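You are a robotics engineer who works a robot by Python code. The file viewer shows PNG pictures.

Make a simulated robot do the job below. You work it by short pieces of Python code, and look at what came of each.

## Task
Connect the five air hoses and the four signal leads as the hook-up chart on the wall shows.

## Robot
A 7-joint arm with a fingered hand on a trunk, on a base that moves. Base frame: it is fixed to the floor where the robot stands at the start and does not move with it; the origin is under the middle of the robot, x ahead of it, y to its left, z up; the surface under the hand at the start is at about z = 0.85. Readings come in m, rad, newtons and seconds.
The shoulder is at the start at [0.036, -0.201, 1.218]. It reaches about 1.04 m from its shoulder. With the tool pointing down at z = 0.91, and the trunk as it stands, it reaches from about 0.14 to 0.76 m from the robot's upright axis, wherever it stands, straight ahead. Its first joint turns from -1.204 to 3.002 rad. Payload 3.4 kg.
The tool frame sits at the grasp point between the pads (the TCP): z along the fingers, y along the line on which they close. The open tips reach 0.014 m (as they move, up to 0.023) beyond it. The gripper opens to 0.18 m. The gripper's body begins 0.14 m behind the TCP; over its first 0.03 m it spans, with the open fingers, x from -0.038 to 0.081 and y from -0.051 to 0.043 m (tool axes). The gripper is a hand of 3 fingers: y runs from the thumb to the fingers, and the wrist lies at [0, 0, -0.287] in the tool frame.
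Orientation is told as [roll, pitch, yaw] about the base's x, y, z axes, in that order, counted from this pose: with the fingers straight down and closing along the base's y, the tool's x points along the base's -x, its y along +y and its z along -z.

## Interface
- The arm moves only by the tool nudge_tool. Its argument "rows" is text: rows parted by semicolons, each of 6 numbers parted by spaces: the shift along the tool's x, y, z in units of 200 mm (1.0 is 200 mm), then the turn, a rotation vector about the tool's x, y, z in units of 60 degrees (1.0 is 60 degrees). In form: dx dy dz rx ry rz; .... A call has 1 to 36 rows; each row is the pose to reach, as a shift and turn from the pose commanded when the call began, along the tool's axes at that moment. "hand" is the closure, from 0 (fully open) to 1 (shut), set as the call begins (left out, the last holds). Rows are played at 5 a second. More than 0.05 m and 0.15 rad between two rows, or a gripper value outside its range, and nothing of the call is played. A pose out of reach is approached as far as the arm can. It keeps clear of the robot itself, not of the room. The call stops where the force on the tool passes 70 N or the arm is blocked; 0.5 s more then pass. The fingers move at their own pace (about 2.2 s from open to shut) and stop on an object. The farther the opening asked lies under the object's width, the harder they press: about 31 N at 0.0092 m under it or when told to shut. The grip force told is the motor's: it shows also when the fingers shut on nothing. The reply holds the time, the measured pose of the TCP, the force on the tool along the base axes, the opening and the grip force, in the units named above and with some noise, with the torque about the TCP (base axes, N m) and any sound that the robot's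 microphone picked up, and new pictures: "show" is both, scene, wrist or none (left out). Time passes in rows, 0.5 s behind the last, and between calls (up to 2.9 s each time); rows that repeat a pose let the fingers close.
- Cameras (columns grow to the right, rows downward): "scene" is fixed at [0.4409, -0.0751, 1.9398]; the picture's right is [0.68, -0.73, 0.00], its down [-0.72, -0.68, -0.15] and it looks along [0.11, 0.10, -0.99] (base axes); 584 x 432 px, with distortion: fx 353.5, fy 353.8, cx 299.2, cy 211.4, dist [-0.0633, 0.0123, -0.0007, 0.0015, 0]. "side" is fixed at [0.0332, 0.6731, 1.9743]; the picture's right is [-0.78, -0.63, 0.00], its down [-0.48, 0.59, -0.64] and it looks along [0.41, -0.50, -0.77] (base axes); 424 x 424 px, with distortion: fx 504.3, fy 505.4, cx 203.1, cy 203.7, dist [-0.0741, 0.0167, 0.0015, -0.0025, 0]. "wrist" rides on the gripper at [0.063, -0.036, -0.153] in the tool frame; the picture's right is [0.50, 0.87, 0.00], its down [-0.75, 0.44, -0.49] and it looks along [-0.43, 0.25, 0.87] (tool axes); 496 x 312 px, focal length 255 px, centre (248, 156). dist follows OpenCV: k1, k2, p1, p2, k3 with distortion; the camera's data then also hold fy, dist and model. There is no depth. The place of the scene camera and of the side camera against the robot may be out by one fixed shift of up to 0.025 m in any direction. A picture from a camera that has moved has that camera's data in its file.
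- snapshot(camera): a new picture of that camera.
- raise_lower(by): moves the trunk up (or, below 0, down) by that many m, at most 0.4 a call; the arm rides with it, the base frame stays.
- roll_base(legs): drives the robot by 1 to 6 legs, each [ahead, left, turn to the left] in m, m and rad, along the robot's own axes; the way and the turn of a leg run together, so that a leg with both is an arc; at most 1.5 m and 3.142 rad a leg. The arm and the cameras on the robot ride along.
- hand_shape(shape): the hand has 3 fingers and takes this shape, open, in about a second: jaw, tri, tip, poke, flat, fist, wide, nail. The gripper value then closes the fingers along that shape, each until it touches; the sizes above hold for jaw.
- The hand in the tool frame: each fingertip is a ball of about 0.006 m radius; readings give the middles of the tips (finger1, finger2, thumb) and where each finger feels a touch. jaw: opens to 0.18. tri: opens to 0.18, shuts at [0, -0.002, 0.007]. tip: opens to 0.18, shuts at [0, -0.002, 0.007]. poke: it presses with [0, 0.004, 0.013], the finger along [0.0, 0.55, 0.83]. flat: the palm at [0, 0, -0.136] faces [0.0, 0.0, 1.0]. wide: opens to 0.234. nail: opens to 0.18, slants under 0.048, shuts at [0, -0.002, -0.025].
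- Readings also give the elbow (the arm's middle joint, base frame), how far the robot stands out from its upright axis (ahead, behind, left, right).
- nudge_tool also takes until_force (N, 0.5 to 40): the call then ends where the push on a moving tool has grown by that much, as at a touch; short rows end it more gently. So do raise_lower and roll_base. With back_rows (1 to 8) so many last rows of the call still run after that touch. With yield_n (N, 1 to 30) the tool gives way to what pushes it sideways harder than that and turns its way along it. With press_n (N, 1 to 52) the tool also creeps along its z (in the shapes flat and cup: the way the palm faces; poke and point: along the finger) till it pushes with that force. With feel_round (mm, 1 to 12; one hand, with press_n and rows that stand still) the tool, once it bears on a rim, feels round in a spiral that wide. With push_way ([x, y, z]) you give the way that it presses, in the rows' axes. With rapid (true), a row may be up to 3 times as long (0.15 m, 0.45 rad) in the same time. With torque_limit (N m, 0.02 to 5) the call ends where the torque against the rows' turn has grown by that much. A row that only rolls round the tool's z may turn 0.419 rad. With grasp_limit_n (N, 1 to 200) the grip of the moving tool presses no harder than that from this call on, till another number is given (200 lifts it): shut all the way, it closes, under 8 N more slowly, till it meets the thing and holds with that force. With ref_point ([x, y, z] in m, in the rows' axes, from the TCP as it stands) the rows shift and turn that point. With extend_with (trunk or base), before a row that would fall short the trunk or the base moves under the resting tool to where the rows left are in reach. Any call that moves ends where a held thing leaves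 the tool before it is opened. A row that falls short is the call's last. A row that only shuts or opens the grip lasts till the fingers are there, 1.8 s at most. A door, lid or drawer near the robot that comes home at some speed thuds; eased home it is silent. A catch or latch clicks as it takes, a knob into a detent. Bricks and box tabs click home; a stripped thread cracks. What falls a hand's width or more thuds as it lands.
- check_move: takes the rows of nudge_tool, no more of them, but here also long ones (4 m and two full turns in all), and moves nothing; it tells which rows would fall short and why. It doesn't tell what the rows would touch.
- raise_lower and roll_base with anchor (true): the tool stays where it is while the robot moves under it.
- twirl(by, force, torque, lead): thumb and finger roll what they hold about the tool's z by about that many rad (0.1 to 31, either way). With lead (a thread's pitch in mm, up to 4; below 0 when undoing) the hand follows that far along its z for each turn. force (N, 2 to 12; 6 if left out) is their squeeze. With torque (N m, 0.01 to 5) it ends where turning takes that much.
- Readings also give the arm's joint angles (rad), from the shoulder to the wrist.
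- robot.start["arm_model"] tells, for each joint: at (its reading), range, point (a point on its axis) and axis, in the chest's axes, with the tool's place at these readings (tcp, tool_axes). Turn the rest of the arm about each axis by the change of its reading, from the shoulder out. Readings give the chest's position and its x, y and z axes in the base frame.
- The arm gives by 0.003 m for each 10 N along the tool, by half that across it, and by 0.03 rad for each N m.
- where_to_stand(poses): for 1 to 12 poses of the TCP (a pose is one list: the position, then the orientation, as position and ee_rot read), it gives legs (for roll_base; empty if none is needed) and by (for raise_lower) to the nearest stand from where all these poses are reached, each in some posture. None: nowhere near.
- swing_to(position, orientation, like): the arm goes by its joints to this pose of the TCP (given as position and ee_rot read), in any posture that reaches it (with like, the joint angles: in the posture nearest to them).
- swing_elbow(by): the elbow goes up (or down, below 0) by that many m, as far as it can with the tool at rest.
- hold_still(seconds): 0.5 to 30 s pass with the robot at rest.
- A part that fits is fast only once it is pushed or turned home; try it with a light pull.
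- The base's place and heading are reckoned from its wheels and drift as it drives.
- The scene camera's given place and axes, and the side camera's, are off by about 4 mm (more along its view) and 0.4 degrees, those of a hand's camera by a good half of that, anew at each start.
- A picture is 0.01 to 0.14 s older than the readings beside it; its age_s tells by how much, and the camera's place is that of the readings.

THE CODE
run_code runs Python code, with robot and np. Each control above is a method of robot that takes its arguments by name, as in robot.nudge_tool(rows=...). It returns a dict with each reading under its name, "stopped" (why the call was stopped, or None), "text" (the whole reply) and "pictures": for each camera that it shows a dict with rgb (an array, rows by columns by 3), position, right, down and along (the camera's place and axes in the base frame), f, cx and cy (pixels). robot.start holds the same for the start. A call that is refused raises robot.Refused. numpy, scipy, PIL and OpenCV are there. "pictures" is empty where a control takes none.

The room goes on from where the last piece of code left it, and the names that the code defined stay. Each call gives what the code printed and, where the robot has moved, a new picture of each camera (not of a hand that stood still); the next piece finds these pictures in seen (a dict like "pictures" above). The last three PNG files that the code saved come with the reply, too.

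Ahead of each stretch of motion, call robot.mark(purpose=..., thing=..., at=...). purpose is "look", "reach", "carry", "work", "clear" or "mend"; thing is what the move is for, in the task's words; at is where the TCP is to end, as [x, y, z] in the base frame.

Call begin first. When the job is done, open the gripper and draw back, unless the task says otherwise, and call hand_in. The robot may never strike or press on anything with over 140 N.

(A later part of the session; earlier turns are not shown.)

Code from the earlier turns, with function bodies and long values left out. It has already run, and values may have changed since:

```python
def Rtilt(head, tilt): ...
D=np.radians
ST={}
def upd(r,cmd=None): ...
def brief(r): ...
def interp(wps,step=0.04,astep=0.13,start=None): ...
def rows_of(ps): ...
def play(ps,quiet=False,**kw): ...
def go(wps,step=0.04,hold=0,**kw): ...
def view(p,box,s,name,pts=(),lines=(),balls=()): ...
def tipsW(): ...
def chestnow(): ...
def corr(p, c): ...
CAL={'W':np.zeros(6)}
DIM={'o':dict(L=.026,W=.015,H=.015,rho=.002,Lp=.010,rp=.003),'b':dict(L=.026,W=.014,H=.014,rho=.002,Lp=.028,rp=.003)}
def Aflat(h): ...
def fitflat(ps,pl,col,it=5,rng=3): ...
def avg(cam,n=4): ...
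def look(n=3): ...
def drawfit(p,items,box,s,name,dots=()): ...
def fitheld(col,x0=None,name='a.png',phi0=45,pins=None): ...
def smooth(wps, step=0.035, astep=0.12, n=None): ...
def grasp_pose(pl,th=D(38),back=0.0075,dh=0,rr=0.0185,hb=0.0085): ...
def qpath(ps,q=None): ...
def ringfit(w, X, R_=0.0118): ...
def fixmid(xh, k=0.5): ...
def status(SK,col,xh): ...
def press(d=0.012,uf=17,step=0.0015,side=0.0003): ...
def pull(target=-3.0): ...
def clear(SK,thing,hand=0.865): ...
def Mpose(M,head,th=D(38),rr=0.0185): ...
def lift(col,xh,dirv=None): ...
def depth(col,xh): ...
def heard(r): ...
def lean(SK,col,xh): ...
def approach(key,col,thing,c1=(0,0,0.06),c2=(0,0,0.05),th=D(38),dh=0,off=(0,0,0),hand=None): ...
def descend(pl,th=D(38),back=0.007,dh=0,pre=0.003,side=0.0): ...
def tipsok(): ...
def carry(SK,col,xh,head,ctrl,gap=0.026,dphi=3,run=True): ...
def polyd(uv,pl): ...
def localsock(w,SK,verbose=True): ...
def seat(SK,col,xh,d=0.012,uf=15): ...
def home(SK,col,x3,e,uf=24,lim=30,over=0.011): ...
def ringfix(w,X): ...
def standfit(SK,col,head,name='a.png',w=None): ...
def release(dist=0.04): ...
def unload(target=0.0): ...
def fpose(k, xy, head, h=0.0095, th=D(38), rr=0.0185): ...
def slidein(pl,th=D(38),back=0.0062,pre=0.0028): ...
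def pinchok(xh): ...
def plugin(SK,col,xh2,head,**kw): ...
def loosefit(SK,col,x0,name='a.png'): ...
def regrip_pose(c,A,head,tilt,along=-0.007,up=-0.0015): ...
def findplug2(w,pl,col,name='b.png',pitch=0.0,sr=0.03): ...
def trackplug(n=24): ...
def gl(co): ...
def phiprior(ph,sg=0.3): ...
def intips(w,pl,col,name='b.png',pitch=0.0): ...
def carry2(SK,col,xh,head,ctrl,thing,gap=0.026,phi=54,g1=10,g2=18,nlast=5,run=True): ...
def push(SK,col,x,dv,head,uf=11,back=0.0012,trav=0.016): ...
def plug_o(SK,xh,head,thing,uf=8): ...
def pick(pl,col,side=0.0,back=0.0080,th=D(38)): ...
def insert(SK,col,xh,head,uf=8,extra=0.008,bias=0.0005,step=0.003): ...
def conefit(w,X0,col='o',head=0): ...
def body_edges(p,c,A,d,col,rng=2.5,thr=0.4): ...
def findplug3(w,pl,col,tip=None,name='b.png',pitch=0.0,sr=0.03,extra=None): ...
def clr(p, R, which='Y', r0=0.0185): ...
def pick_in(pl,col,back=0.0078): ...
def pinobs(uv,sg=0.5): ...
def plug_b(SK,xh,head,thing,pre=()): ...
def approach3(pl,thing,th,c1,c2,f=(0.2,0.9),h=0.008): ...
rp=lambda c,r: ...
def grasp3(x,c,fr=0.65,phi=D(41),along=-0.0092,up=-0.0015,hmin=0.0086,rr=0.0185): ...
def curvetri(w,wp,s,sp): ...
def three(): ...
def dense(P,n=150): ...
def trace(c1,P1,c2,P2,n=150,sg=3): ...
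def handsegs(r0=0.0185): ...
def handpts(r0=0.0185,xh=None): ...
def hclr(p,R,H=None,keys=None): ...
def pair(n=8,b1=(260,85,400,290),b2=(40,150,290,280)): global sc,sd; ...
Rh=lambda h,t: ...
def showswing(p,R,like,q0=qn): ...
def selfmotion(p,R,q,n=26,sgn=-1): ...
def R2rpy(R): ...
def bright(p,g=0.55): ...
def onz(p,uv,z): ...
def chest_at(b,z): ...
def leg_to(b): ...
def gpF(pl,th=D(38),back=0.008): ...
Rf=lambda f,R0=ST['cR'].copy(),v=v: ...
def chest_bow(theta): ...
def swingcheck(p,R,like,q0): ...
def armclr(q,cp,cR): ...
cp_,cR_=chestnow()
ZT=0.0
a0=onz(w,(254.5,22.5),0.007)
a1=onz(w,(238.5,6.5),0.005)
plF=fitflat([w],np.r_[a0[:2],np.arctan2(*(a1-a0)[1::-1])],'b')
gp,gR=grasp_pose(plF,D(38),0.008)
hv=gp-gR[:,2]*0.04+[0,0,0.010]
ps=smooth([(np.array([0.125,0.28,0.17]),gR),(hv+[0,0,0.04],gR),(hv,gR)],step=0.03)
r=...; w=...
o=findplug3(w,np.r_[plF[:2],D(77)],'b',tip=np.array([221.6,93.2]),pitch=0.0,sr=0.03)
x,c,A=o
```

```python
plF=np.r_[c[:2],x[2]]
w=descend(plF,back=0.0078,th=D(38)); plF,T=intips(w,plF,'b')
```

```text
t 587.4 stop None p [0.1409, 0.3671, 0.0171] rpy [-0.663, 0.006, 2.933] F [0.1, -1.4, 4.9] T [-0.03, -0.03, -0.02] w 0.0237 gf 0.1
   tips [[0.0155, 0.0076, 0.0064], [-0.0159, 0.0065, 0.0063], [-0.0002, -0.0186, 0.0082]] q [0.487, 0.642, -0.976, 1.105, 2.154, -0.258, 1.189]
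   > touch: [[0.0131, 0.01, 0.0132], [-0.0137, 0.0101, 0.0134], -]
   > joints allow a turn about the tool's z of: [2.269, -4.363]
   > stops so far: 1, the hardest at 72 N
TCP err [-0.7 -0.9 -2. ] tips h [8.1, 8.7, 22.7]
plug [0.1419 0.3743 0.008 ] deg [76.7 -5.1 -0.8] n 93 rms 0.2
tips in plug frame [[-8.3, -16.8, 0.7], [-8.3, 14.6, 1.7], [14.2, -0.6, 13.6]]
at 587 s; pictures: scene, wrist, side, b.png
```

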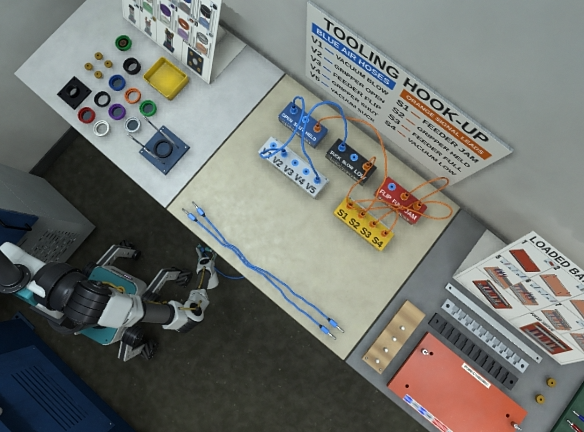

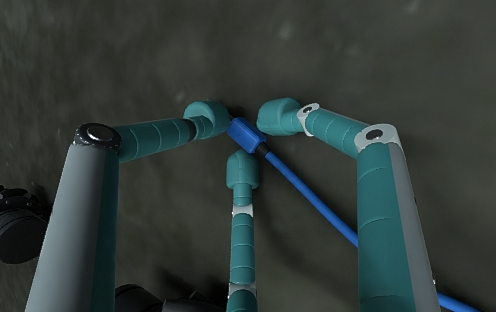

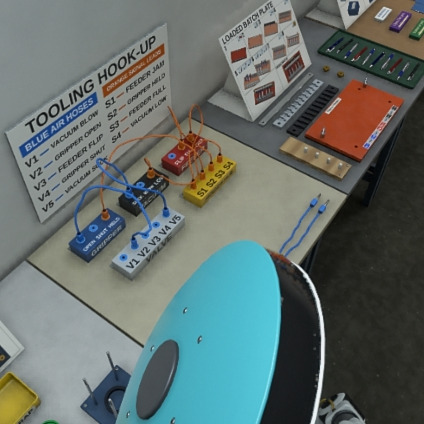

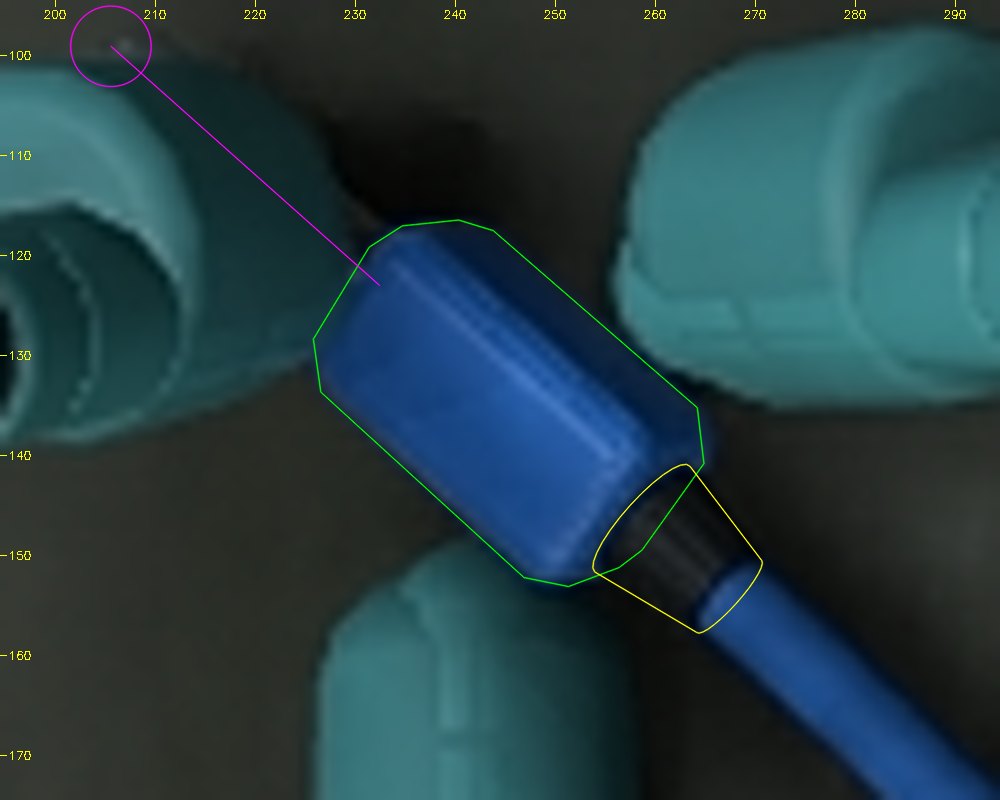

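```python
p0,Rr=ST['cp'].copy(),ST['cR'].copy()
r=play([(p0-[0,0,0.001],Rr)]*3,hand=0.937,grasp_limit_n=11); w=look(); print('tips h',[round(float(t[2]-ZT)*1e3,1) for t in tipsW()])
xh0=fitheld('b',phi0=40)
```

```text
t 588.7 stop None p [0.1433, 0.3675, 0.0157] rpy [-0.663, 0.004, 2.935] F [-0.7, -0.1, 3.6] T [0.06, -0.03, -0.01] w 0.0152 gf 9.3
   tips [[0.0109, 0.0056, 0.0065], [-0.012, 0.0049, 0.0061], [0.0005, -0.0111, 0.0061]] q [0.483, 0.634, -0.965, 1.094, 2.154, -0.267, 1.18]
   > mean force: [-0.52, -0.56, 4.54]
   > touch: [[0.0067, 0.0045, 0.0059], [-0.0072, 0.0051, 0.006], [0.0003, -0.009, 0.0103]]
   > joints allow a turn about the tool's z of: [2.269, -4.363]
   > stops so far: 1, the hardest at 72 N
tips h [9.1, 9.8, 19.7]
held: phi 38.7 yaw 0.1 roll 0.0 sd [2.  0.5 0.9] tips in plug frame mm [[-5.7, -11.5, 0.7], [-5.4, 11.4, 1.5], [7.1, -1.1, 11.5]] n 44 21 rms 0.22
at 589 s; pictures: scene, wrist, side, a.png
```

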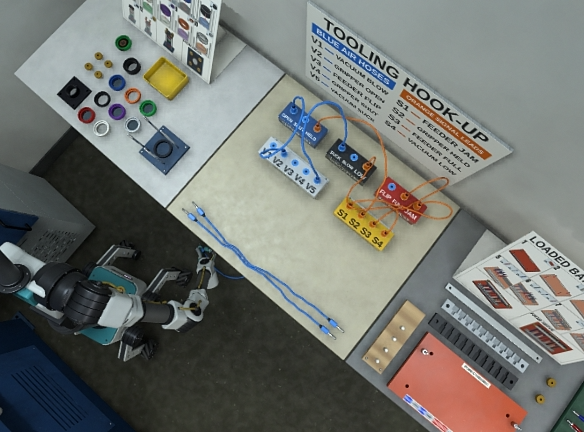

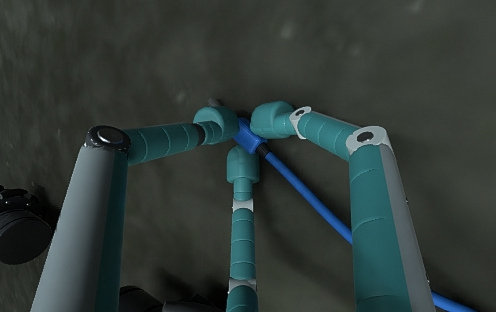

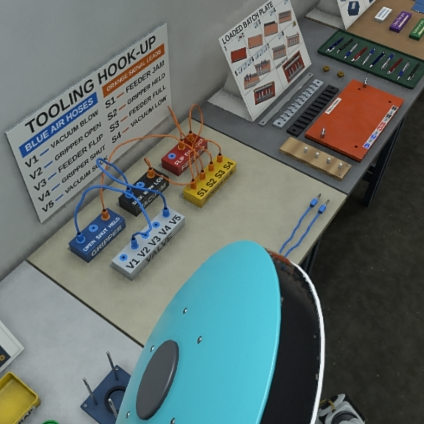

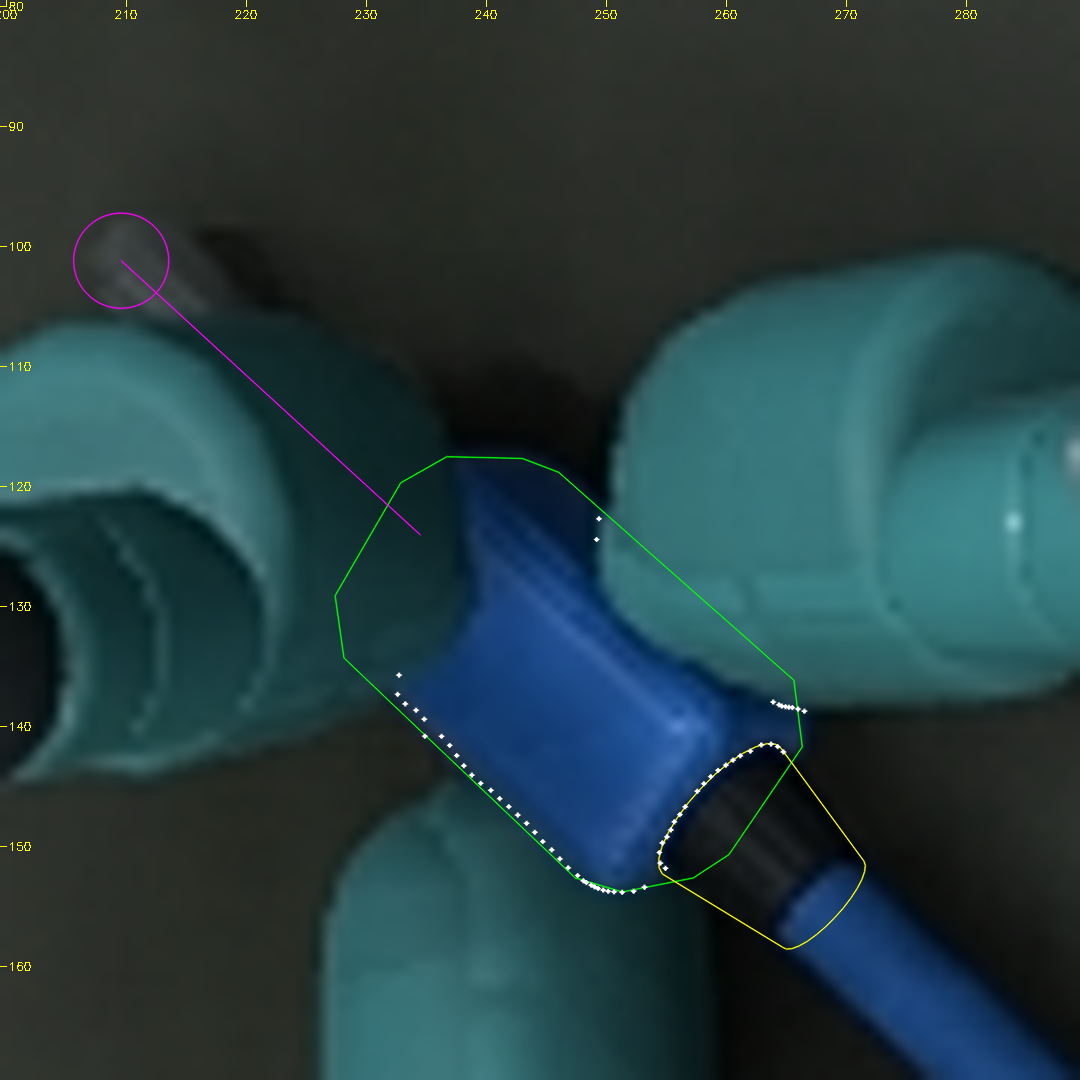

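```python
p0=ST['cp'].copy(); RL=Rh(88,42)
ps=[(p0+[0,0,0.006],Rr),(p0+[0,0,0.018],Rr)]
ST_=ST['cp'].copy(),ST['cR'].copy(); ST['cp']=ps[-1][0]
ps+=smooth([(p0+[0,-0.01,0.12],Rr),(np.array([0.115,0.27,0.27]),RL)],step=0.035); ST['cp']=ST_[0]
c=robot.check_move(rows=rows_of(ps))['text']; print(c)
if c.startswith('every'):
    robot.mark(purpose='mend',thing='air hose V4-GRIPPER SHUT: lift it from the floor back onto the bench',at=[0.115,0.27,0.27])
    r=play(ps); w=look(3); xh=fitheld('b',xh0); view(bright(w,0.7),(0,0,496,312),2,'b.png')
```

```text
every row is in reach
fingertips at the last pose, as now bent (base frame): [[0.127, 0.269, 0.26], [0.105, 0.27, 0.26], [0.116, 0.281, 0.271]]
t 592.5 stop None p [0.1154, 0.2669, 0.2673] rpy [-0.737, 0.001, 3.106] F [0.1, 0.4, 0.4] T [0.01, 0.0, -0.01] w 0.0145 gf 10.2
   tips [[0.0115, 0.0062, 0.0061], [-0.0107, 0.0064, 0.0063], [0.0005, -0.0099, 0.0062]] q [0.25, 1.395, -0.908, 1.93, 2.487, -0.213, 1.07]
   > touch: [[0.0078, 0.0059, 0.0058], [-0.0068, 0.0058, 0.0059], [0.0003, -0.0074, 0.0108]]
   > joints allow a turn about the tool's z of: [2.094, -4.538]
   > stops so far: 1, the hardest at 72 N
held: phi 37.6 yaw 2.3 roll 0.3 sd [1.4 0.6 0.9] tips in plug frame mm [[-5.1, -11.1, 0.5], [-4.3, 11.1, 0.1], [8.1, -0.6, 10.1]] n 48 19 rms 0.51
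at 593 s; pictures: scene, wrist, side, a.png, b.png
```

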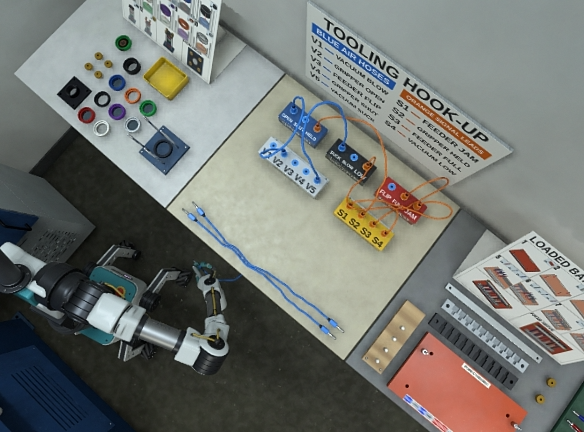

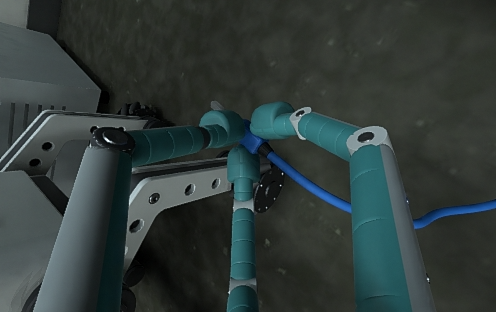

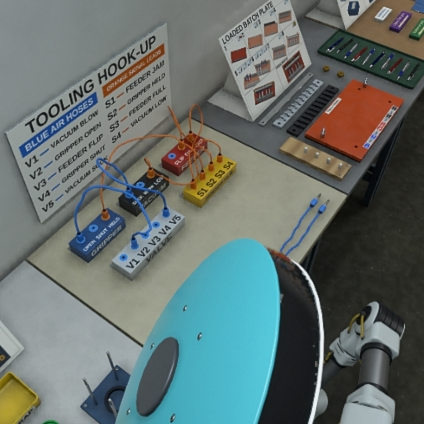

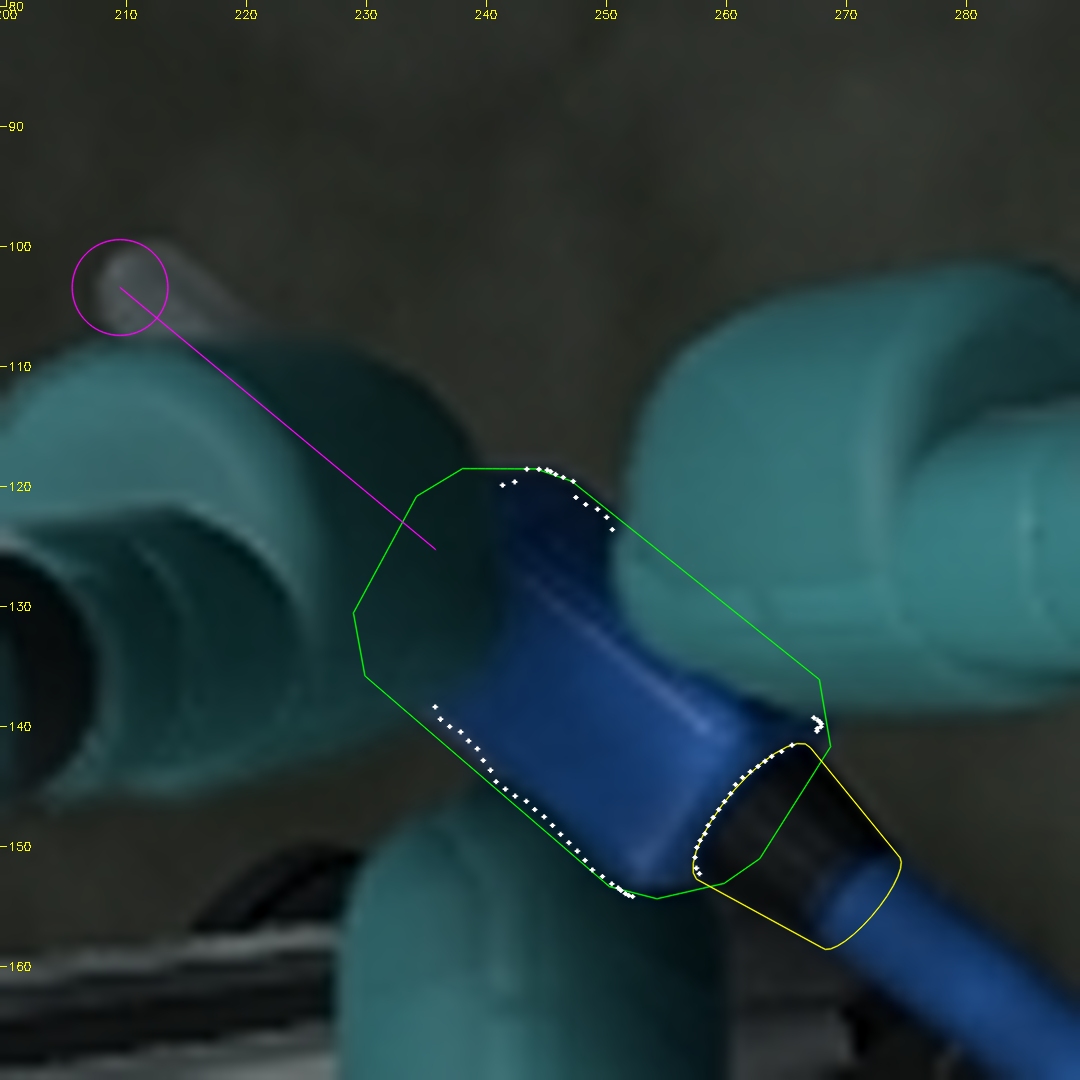

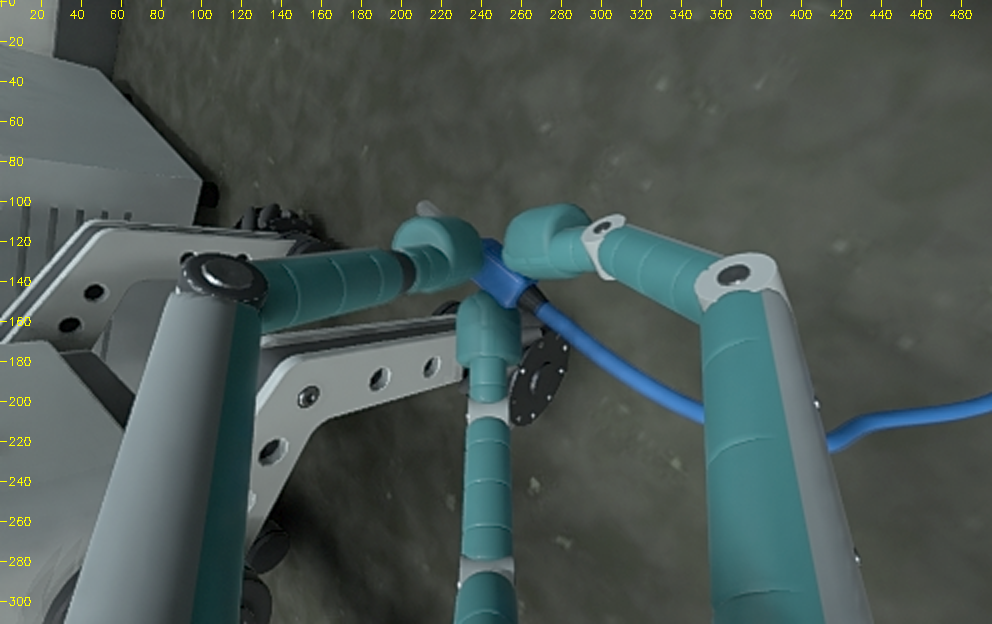

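```python
robot.mark(purpose='mend',thing='air hose V4-GRIPPER SHUT: lift it from the floor back onto the bench',at=[0.115,0.27,0.72])
r=robot.raise_lower(by=0.4); upd(r); brief(r); print(r['elbow'],r['chest position'],r['trunk travel left (down, up)'])
cp_,cR_=chestnow()
w=look(1); view(bright(w,0.7),(0,0,496,312),2,'b.png')
```

```text
t 595.3 stop the held thing left the tool; the commanded pose is now the measured one p [0.1202, 0.2695, 0.3937] rpy [-0.736, 0.006, 3.108] F [-0.3, 0.3, 0.7] T [-0.06, -0.03, 0.03] w 0.0101 gf 0.1
   tips [[0.0098, 0.0055, 0.0072], [-0.0099, 0.0055, 0.007], [0.0001, -0.0122, 0.007]] q [0.216, 1.333, -1.014, 1.899, 2.107, -0.258, 1.497]
   > heard: thud
   > stops so far: 1, the hardest at 72 N
   > stopped: the held thing left the tool; the commanded pose is now the measured one
[0.0001, -0.0669, 0.9315] [-0.2033, 0.4577, 1.0509] [-0.146, 0.396]
at 595 s; pictures: scene, wrist, side, b.png
```

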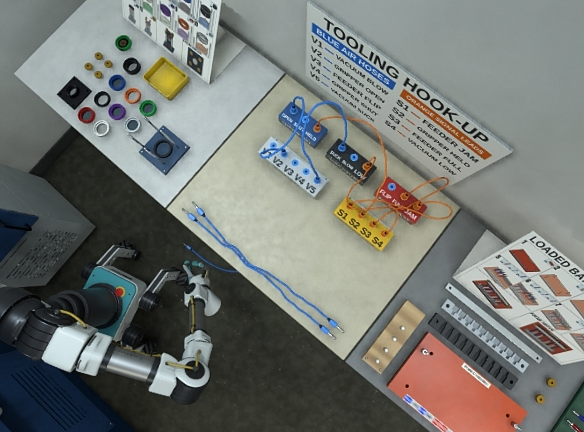

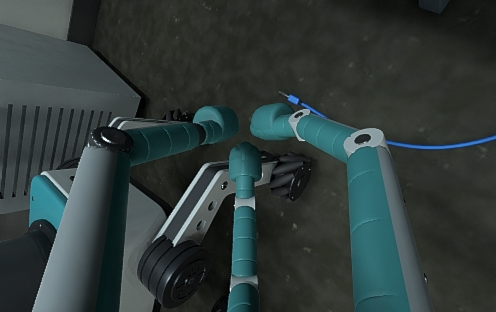

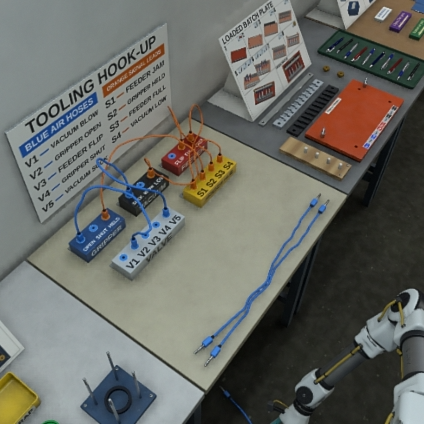

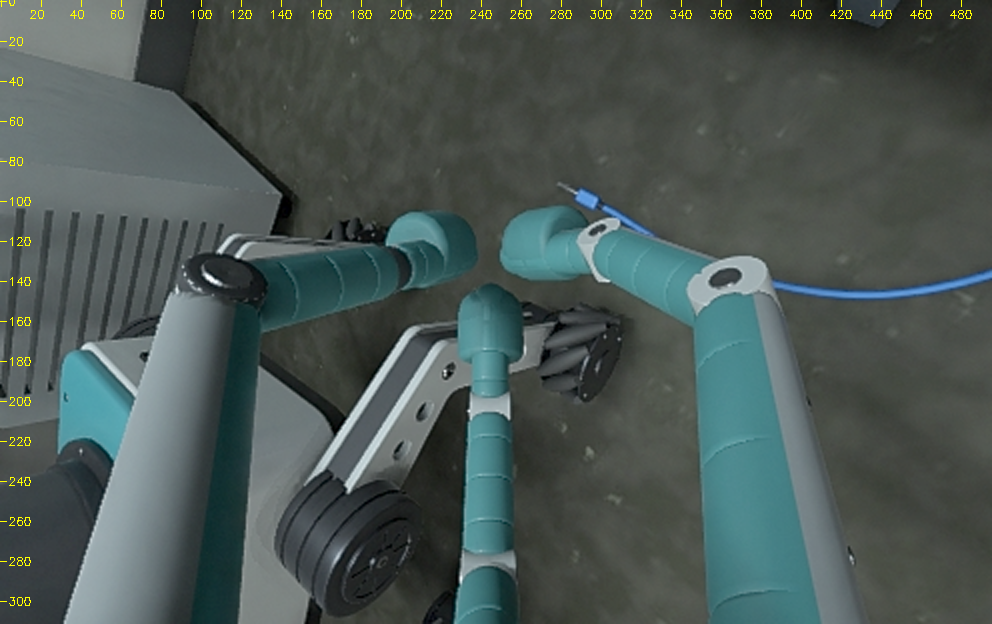

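```python
w=look(8); sc=corr(avg('scene',16),CAL['SC'])
view(bright(w,0.7),(250,60,370,200),8,'a.png'); view(bright(sc,0.6),(140,220,260,310),9,'b.png')
a0=onz(w,(293,99),0.007); a1=onz(w,(279.5,91.5),0.005); print(a0,a1,np.degrees(np.arctan2(*(a1-a0)[1::-1])))
print([onz(w,u,0.003)[:2].round(3).tolist() for u in ((320,113),(390,143),(440,147),(495,137))],'wheel',[onz(w,u,0.06)[:2].round(3).tolist() for u in ((308,160),(308,175),(295,198),(280,158))])
print(ST['r']['robot x, y, heading'],ST['r']['chest position'])
```

```text
[0.09813077 0.44012328 0.007     ] [0.09346476 0.47997393 0.005     ] 96.67821104867213
[[0.107, 0.372], [0.136, 0.231], [0.175, 0.169], [0.227, 0.126]] wheel [[0.03, 0.317], [0.007, 0.299], [-0.048, 0.291], [-0.005, 0.367]]
[-0.2822, 0.4398, 0.327] [-0.2033, 0.4577, 1.0509]
at 595 s; pictures: a.png, b.png
```

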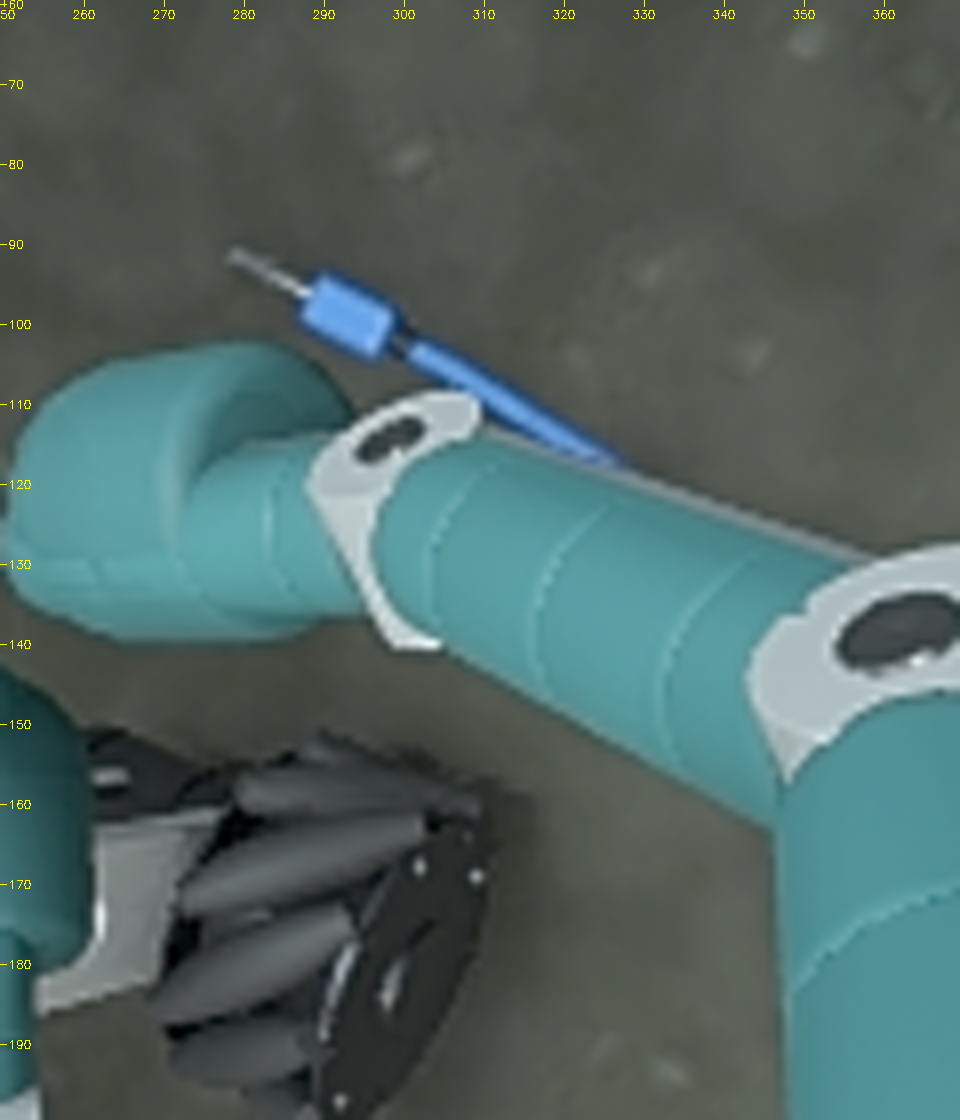

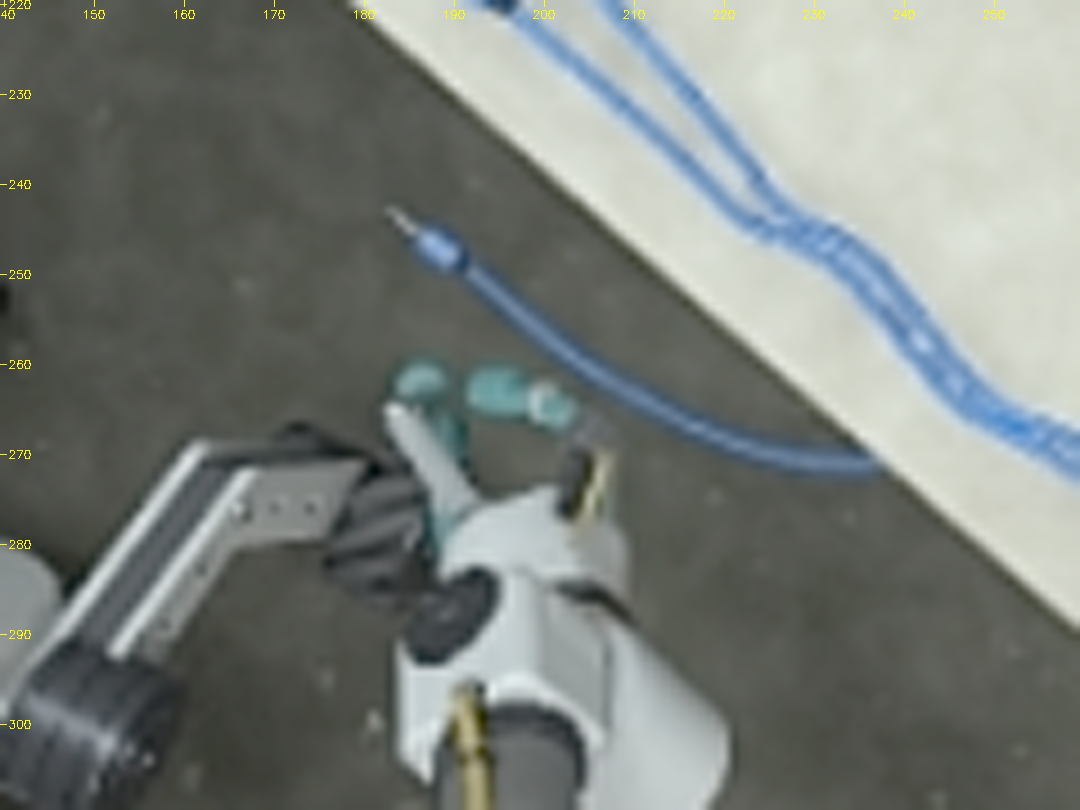

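```python
plF=np.r_[a0[:2],D(97)]
def cross_pose(pl,h=0.0075,y0=-0.004):
    R=Rtilt(pl[2]+np.pi/2,0); return np.array([pl[0],pl[1],ZT+h])-R@np.array([0,y0,0.007]),R
gp,gR=cross_pose(plF); print(gp,gR.round(2))
robot.mark(purpose='mend',thing='air hose V4-GRIPPER SHUT on the floor: reach its plug',at=gp.tolist())
r=robot.raise_lower(by=-0.10); upd(r); brief(r); cp_,cR_=chestnow(); print(cp_)
hv=gp+[0,0,0.045]
ps=smooth([(np.array([0.13,0.36,0.27]),Rh(130,20)),(hv+[0.01,0,0.10],gR),(hv,gR)],step=0.03)
c=robot.check_move(rows=rows_of(ps+interp([(gp,gR)],0.02,start=ps[-1])))['text']; print(c)
for (p,R),(q,e,m,el) in list(zip(ps,qpath(ps)))[::2]: print(p.round(3),np.round(q,2),round(float(np.max(np.abs(e))),4),np.round(el,2),np.round(armclr(q,cp_,cR_)[:3],3))
```

```text
[0.10210096 0.44061075 0.0145    ] [[-0.12  0.99 -0.  ]
 [ 0.99  0.12 -0.  ]
 [ 0.   -0.   -1.  ]]
t 597.2 stop None p [0.1224, 0.271, 0.2959] rpy [-0.737, 0.013, 3.108] F [0.3, -0.6, 0.3] T [-0.02, 0.01, 0.05] w 0.0101 gf 0.1
   tips [[0.0098, 0.0055, 0.0072], [-0.0099, 0.0055, 0.007], [0.0001, -0.0122, 0.007]] q [-0.072, 1.372, -0.585, 2.002, 2.129, -0.216, 1.395]
   > stops so far: 1, the hardest at 72 N
[-0.1443  0.4776  0.9414]
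every row is in reach
fingertips at the last pose, as now bent (base frame): [[0.107, 0.452, 0.007], [0.11, 0.432, 0.007], [0.091, 0.44, 0.006]]
[0.123 0.277 0.294] [ 0.02  1.37 -0.68  2.01  1.94 -0.22  1.55] 0.0 [ 0.03 -0.06  0.83] [ 0.089  0.027 -0.137]
[0.124 0.302 0.284] [ 0.16  1.31 -0.83  2.06  1.26 -0.35  2.03] 0.0 [ 0.03 -0.05  0.81] [ 0.08   0.029 -0.137]
[0.124 0.325 0.27 ] [ 0.22  1.19 -0.82  2.07  1.04 -0.59  2.03] 0.0 [ 0.02 -0.04  0.77] [ 0.069  0.031 -0.137]
[0.123 0.347 0.252] [ 0.31  1.07 -0.87  2.05  0.88 -0.81  1.96] 0.0 [ 0.02 -0.02  0.73] [ 0.058  0.041 -0.137]
[0.121 0.368 0.231] [ 0.39  0.95 -0.94  2.01  0.74 -0.97  1.85] 0.0 [0.02 0.01 0.69] [ 0.056  0.049 -0.137]
[0.119 0.389 0.206] [ 0.46  0.84 -1.04  1.95  0.61 -1.07  1.74] 0.0 [0.03 0.05 0.66] [ 0.063  0.048 -0.137]
[0.115 0.409 0.174] [ 0.52  0.73 -1.14  1.84  0.47 -1.12  1.62] 0.0 [0.03 0.08 0.63] [ 0.077  0.042 -0.137]
[0.11  0.428 0.13 ] [ 0.56  0.62 -1.25  1.68  0.34 -1.1   1.5 ] 0.0 [0.03 0.12 0.6 ] [ 0.099  0.034 -0.137]
[0.104 0.44  0.074] [ 0.58  0.5  -1.32  1.44  0.25 -0.99  1.42] 0.0 [0.02 0.16 0.58] [ 0.117  0.008 -0.137]
at 597 s; pictures: scene, wrist, side
```

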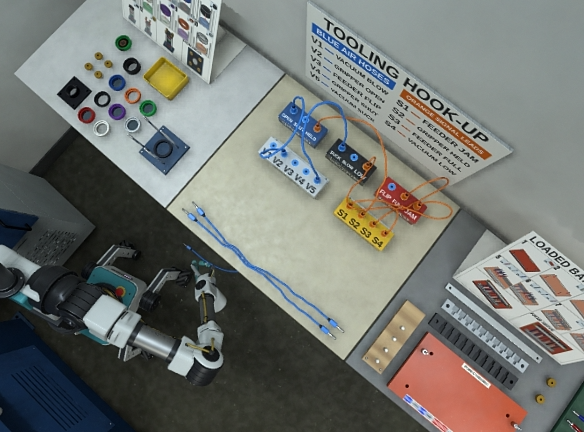

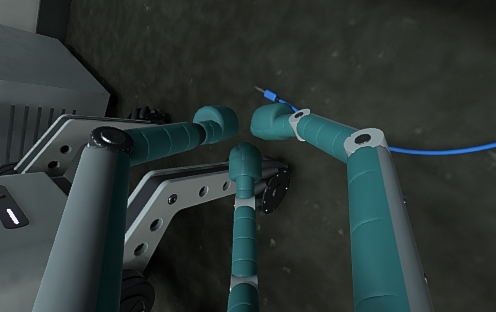

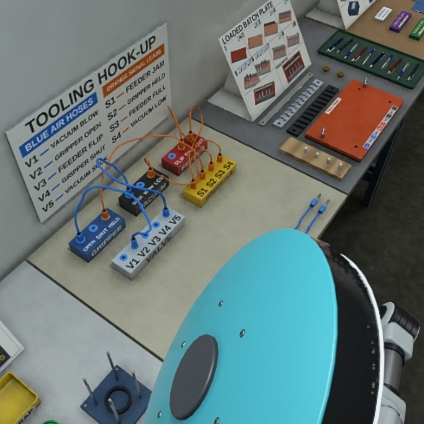

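```python
r=play(ps+[ps[-1]],hand=0.79,grasp_limit_n=12); w=look(8); view(bright(w,0.7),(170,60,340,220),6,'w.png'); print(r['elbow'])
```

```text
t 601.9 stop None p [0.1035, 0.4412, 0.0588] rpy [0.002, 0.003, -1.446] F [0.5, -0.1, 0.1] T [-0.01, -0.03, 0.01] w 0.0367 gf 0.1
   tips [[0.0212, 0.013, 0.0072], [-0.0216, 0.0119, 0.0078], [0.0007, -0.025, 0.0079]] q [0.623, 0.49, -1.408, 1.396, 0.255, -0.946, 1.471]
   > joints allow a turn about the tool's z of: [2.443, -5.411]
   > stops so far: 1, the hardest at 72 N
[0.0297, 0.1694, 0.5831]
at 602 s; pictures: scene, wrist, side, w.png
```

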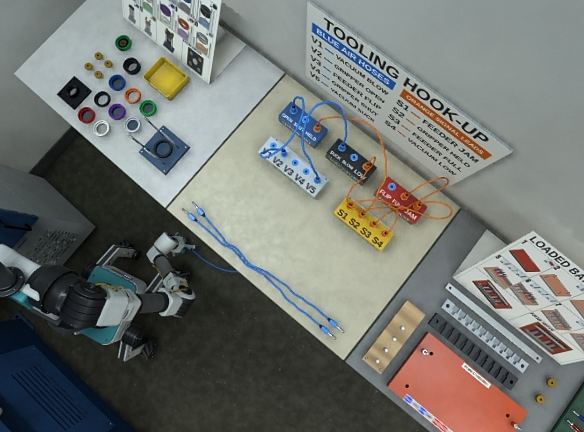

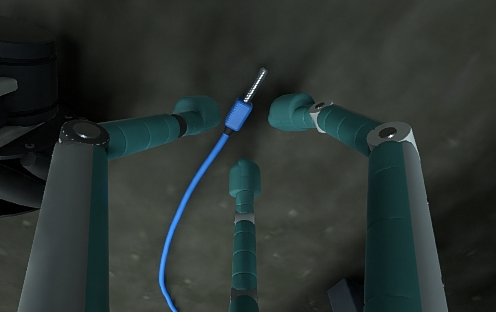

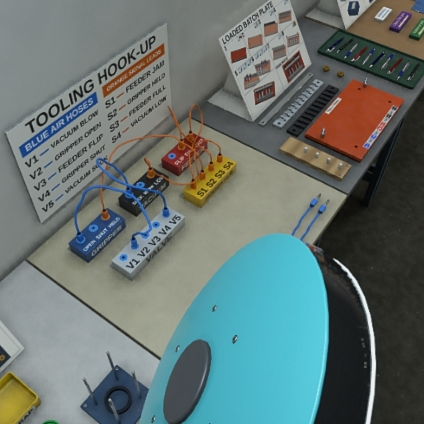

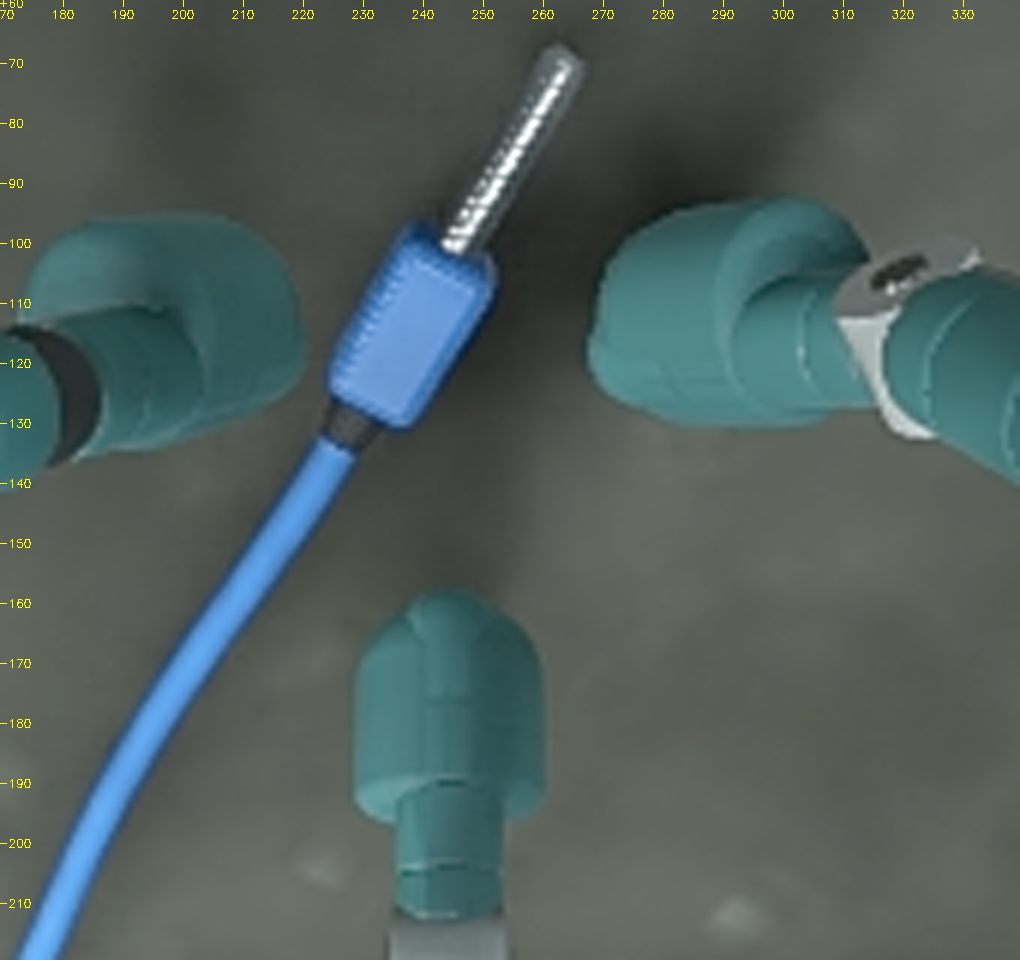

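```python
o=findplug3(w,plF,'b',tip=np.array([263.0,70.0]),pitch=0.0,sr=0.03); x,c,A=o; plF=np.r_[c[:2],x[2]]
gp,gR=cross_pose(plF)
r=go([(gp+[0,0,0.014],gR,0.012),(gp+[0,0,0.003],gR,0.005),(gp-[0,0,0.001],gR,0.002)])
w=look(6); print('tips h',[round(float(t[2]-ZT)*1e3,1) for t in tipsW()]); plF2,T=intips(w,plF,'b')
```

```text
plug [0.0972 0.4338 0.0091] deg [95.9  8.7  1.8] n 84 rms 0.38
t 604.2 stop None p [0.1017, 0.4356, 0.0156] rpy [0.0, -0.001, -1.464] F [-1.1, -1.0, 9.6] T [-0.03, 0.11, 0.0] w 0.0386 gf 0.2
   tips [[0.0225, 0.0122, 0.0077], [-0.0221, 0.0117, 0.0069], [-0.0001, -0.0268, 0.0071]] q [0.614, 0.398, -1.4, 1.178, 0.258, -0.826, 1.449]
   > touch: [[0.0216, 0.0119, 0.0138], [-0.0219, 0.0133, 0.0142], [0.0006, -0.0271, 0.0135]]
   > joints allow a turn about the tool's z of: [2.443, -5.411]
   > stops so far: 1, the hardest at 72 N
tips h [7.1, 8.0, 7.7]
plug [0.0944 0.4384 0.013 ] deg [104.8  45.    0.2] n 58 rms 0.54
tips in plug frame [[16.0, -20.7, 7.7], [-15.7, -13.5, -22.8], [4.0, 21.3, -3.6]]
at 604 s; pictures: scene, wrist, side, b.png
```

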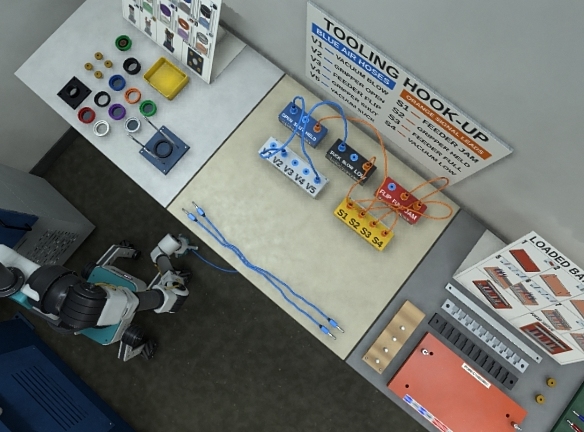

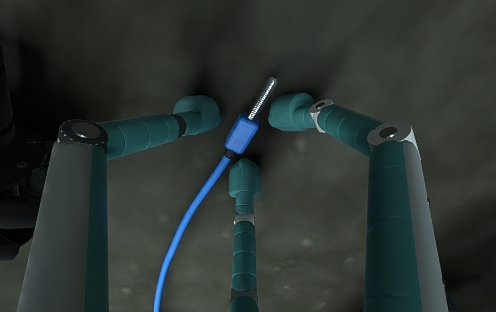

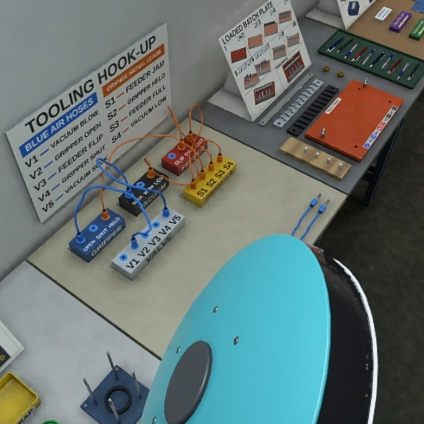

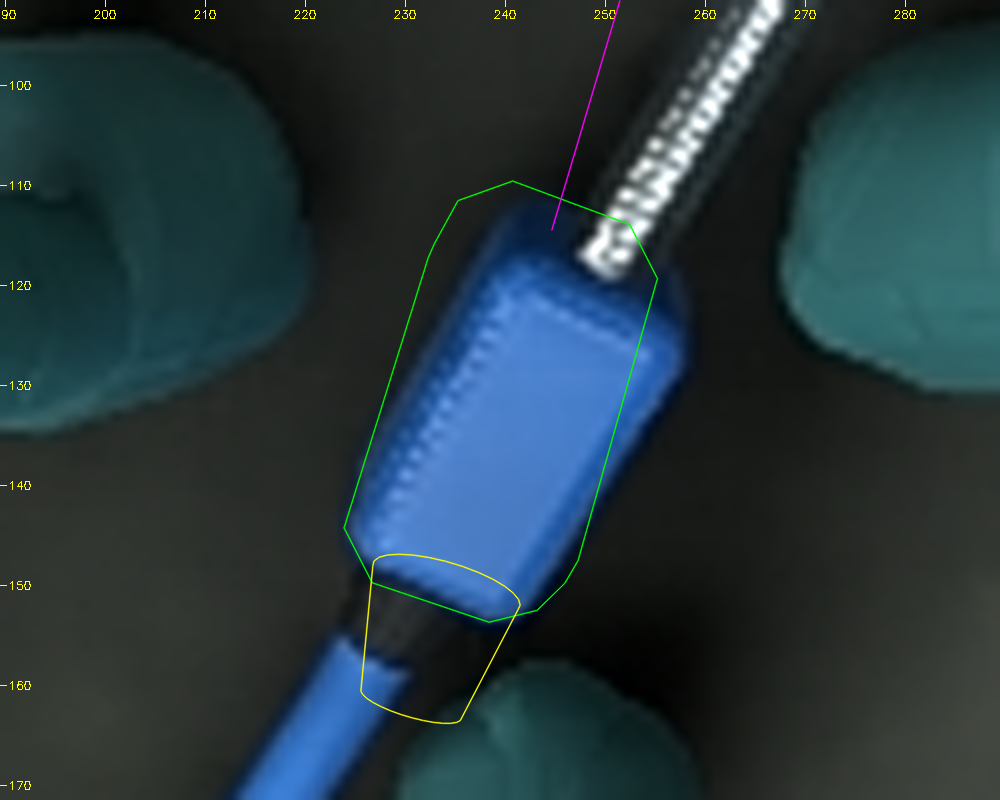

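```python
view(bright(w,0.5),(205,65,295,175),10,'a.png')
tl=lambda X:(ST['R'].T@(X-ST['p'])*1e3).round(1)
for u in ((240.3,120.3),(255.5,127.3),(226.5,146.0),(240.8,152.6)): print(tl(onz(w,u,0.0135)))
print('pin base',tl(onz(w,(250,116),0.007)),'hose start',tl(onz(w,(226.5,157.5),0.007)))
cc=np.array([ST['p'][0],ST['p'][1],0.007])+ST['R']@np.array([0,-0.004,0]); drawfit(bright(w,0.5),[(cc,Aflat(D(96)),DIM['b'])],(205,65,295,175),10,'b.png')
```

```text
[10.3 -9.3  1.3]
[11.   1.6  1.3]
[-10.5  -8.4   1.3]
[-10.1   2.5   1.4]
pin base [13.8 -4.1  7.8] hose start [-22.   -2.9   7.9]
at 604 s; pictures: a.png, b.png
```

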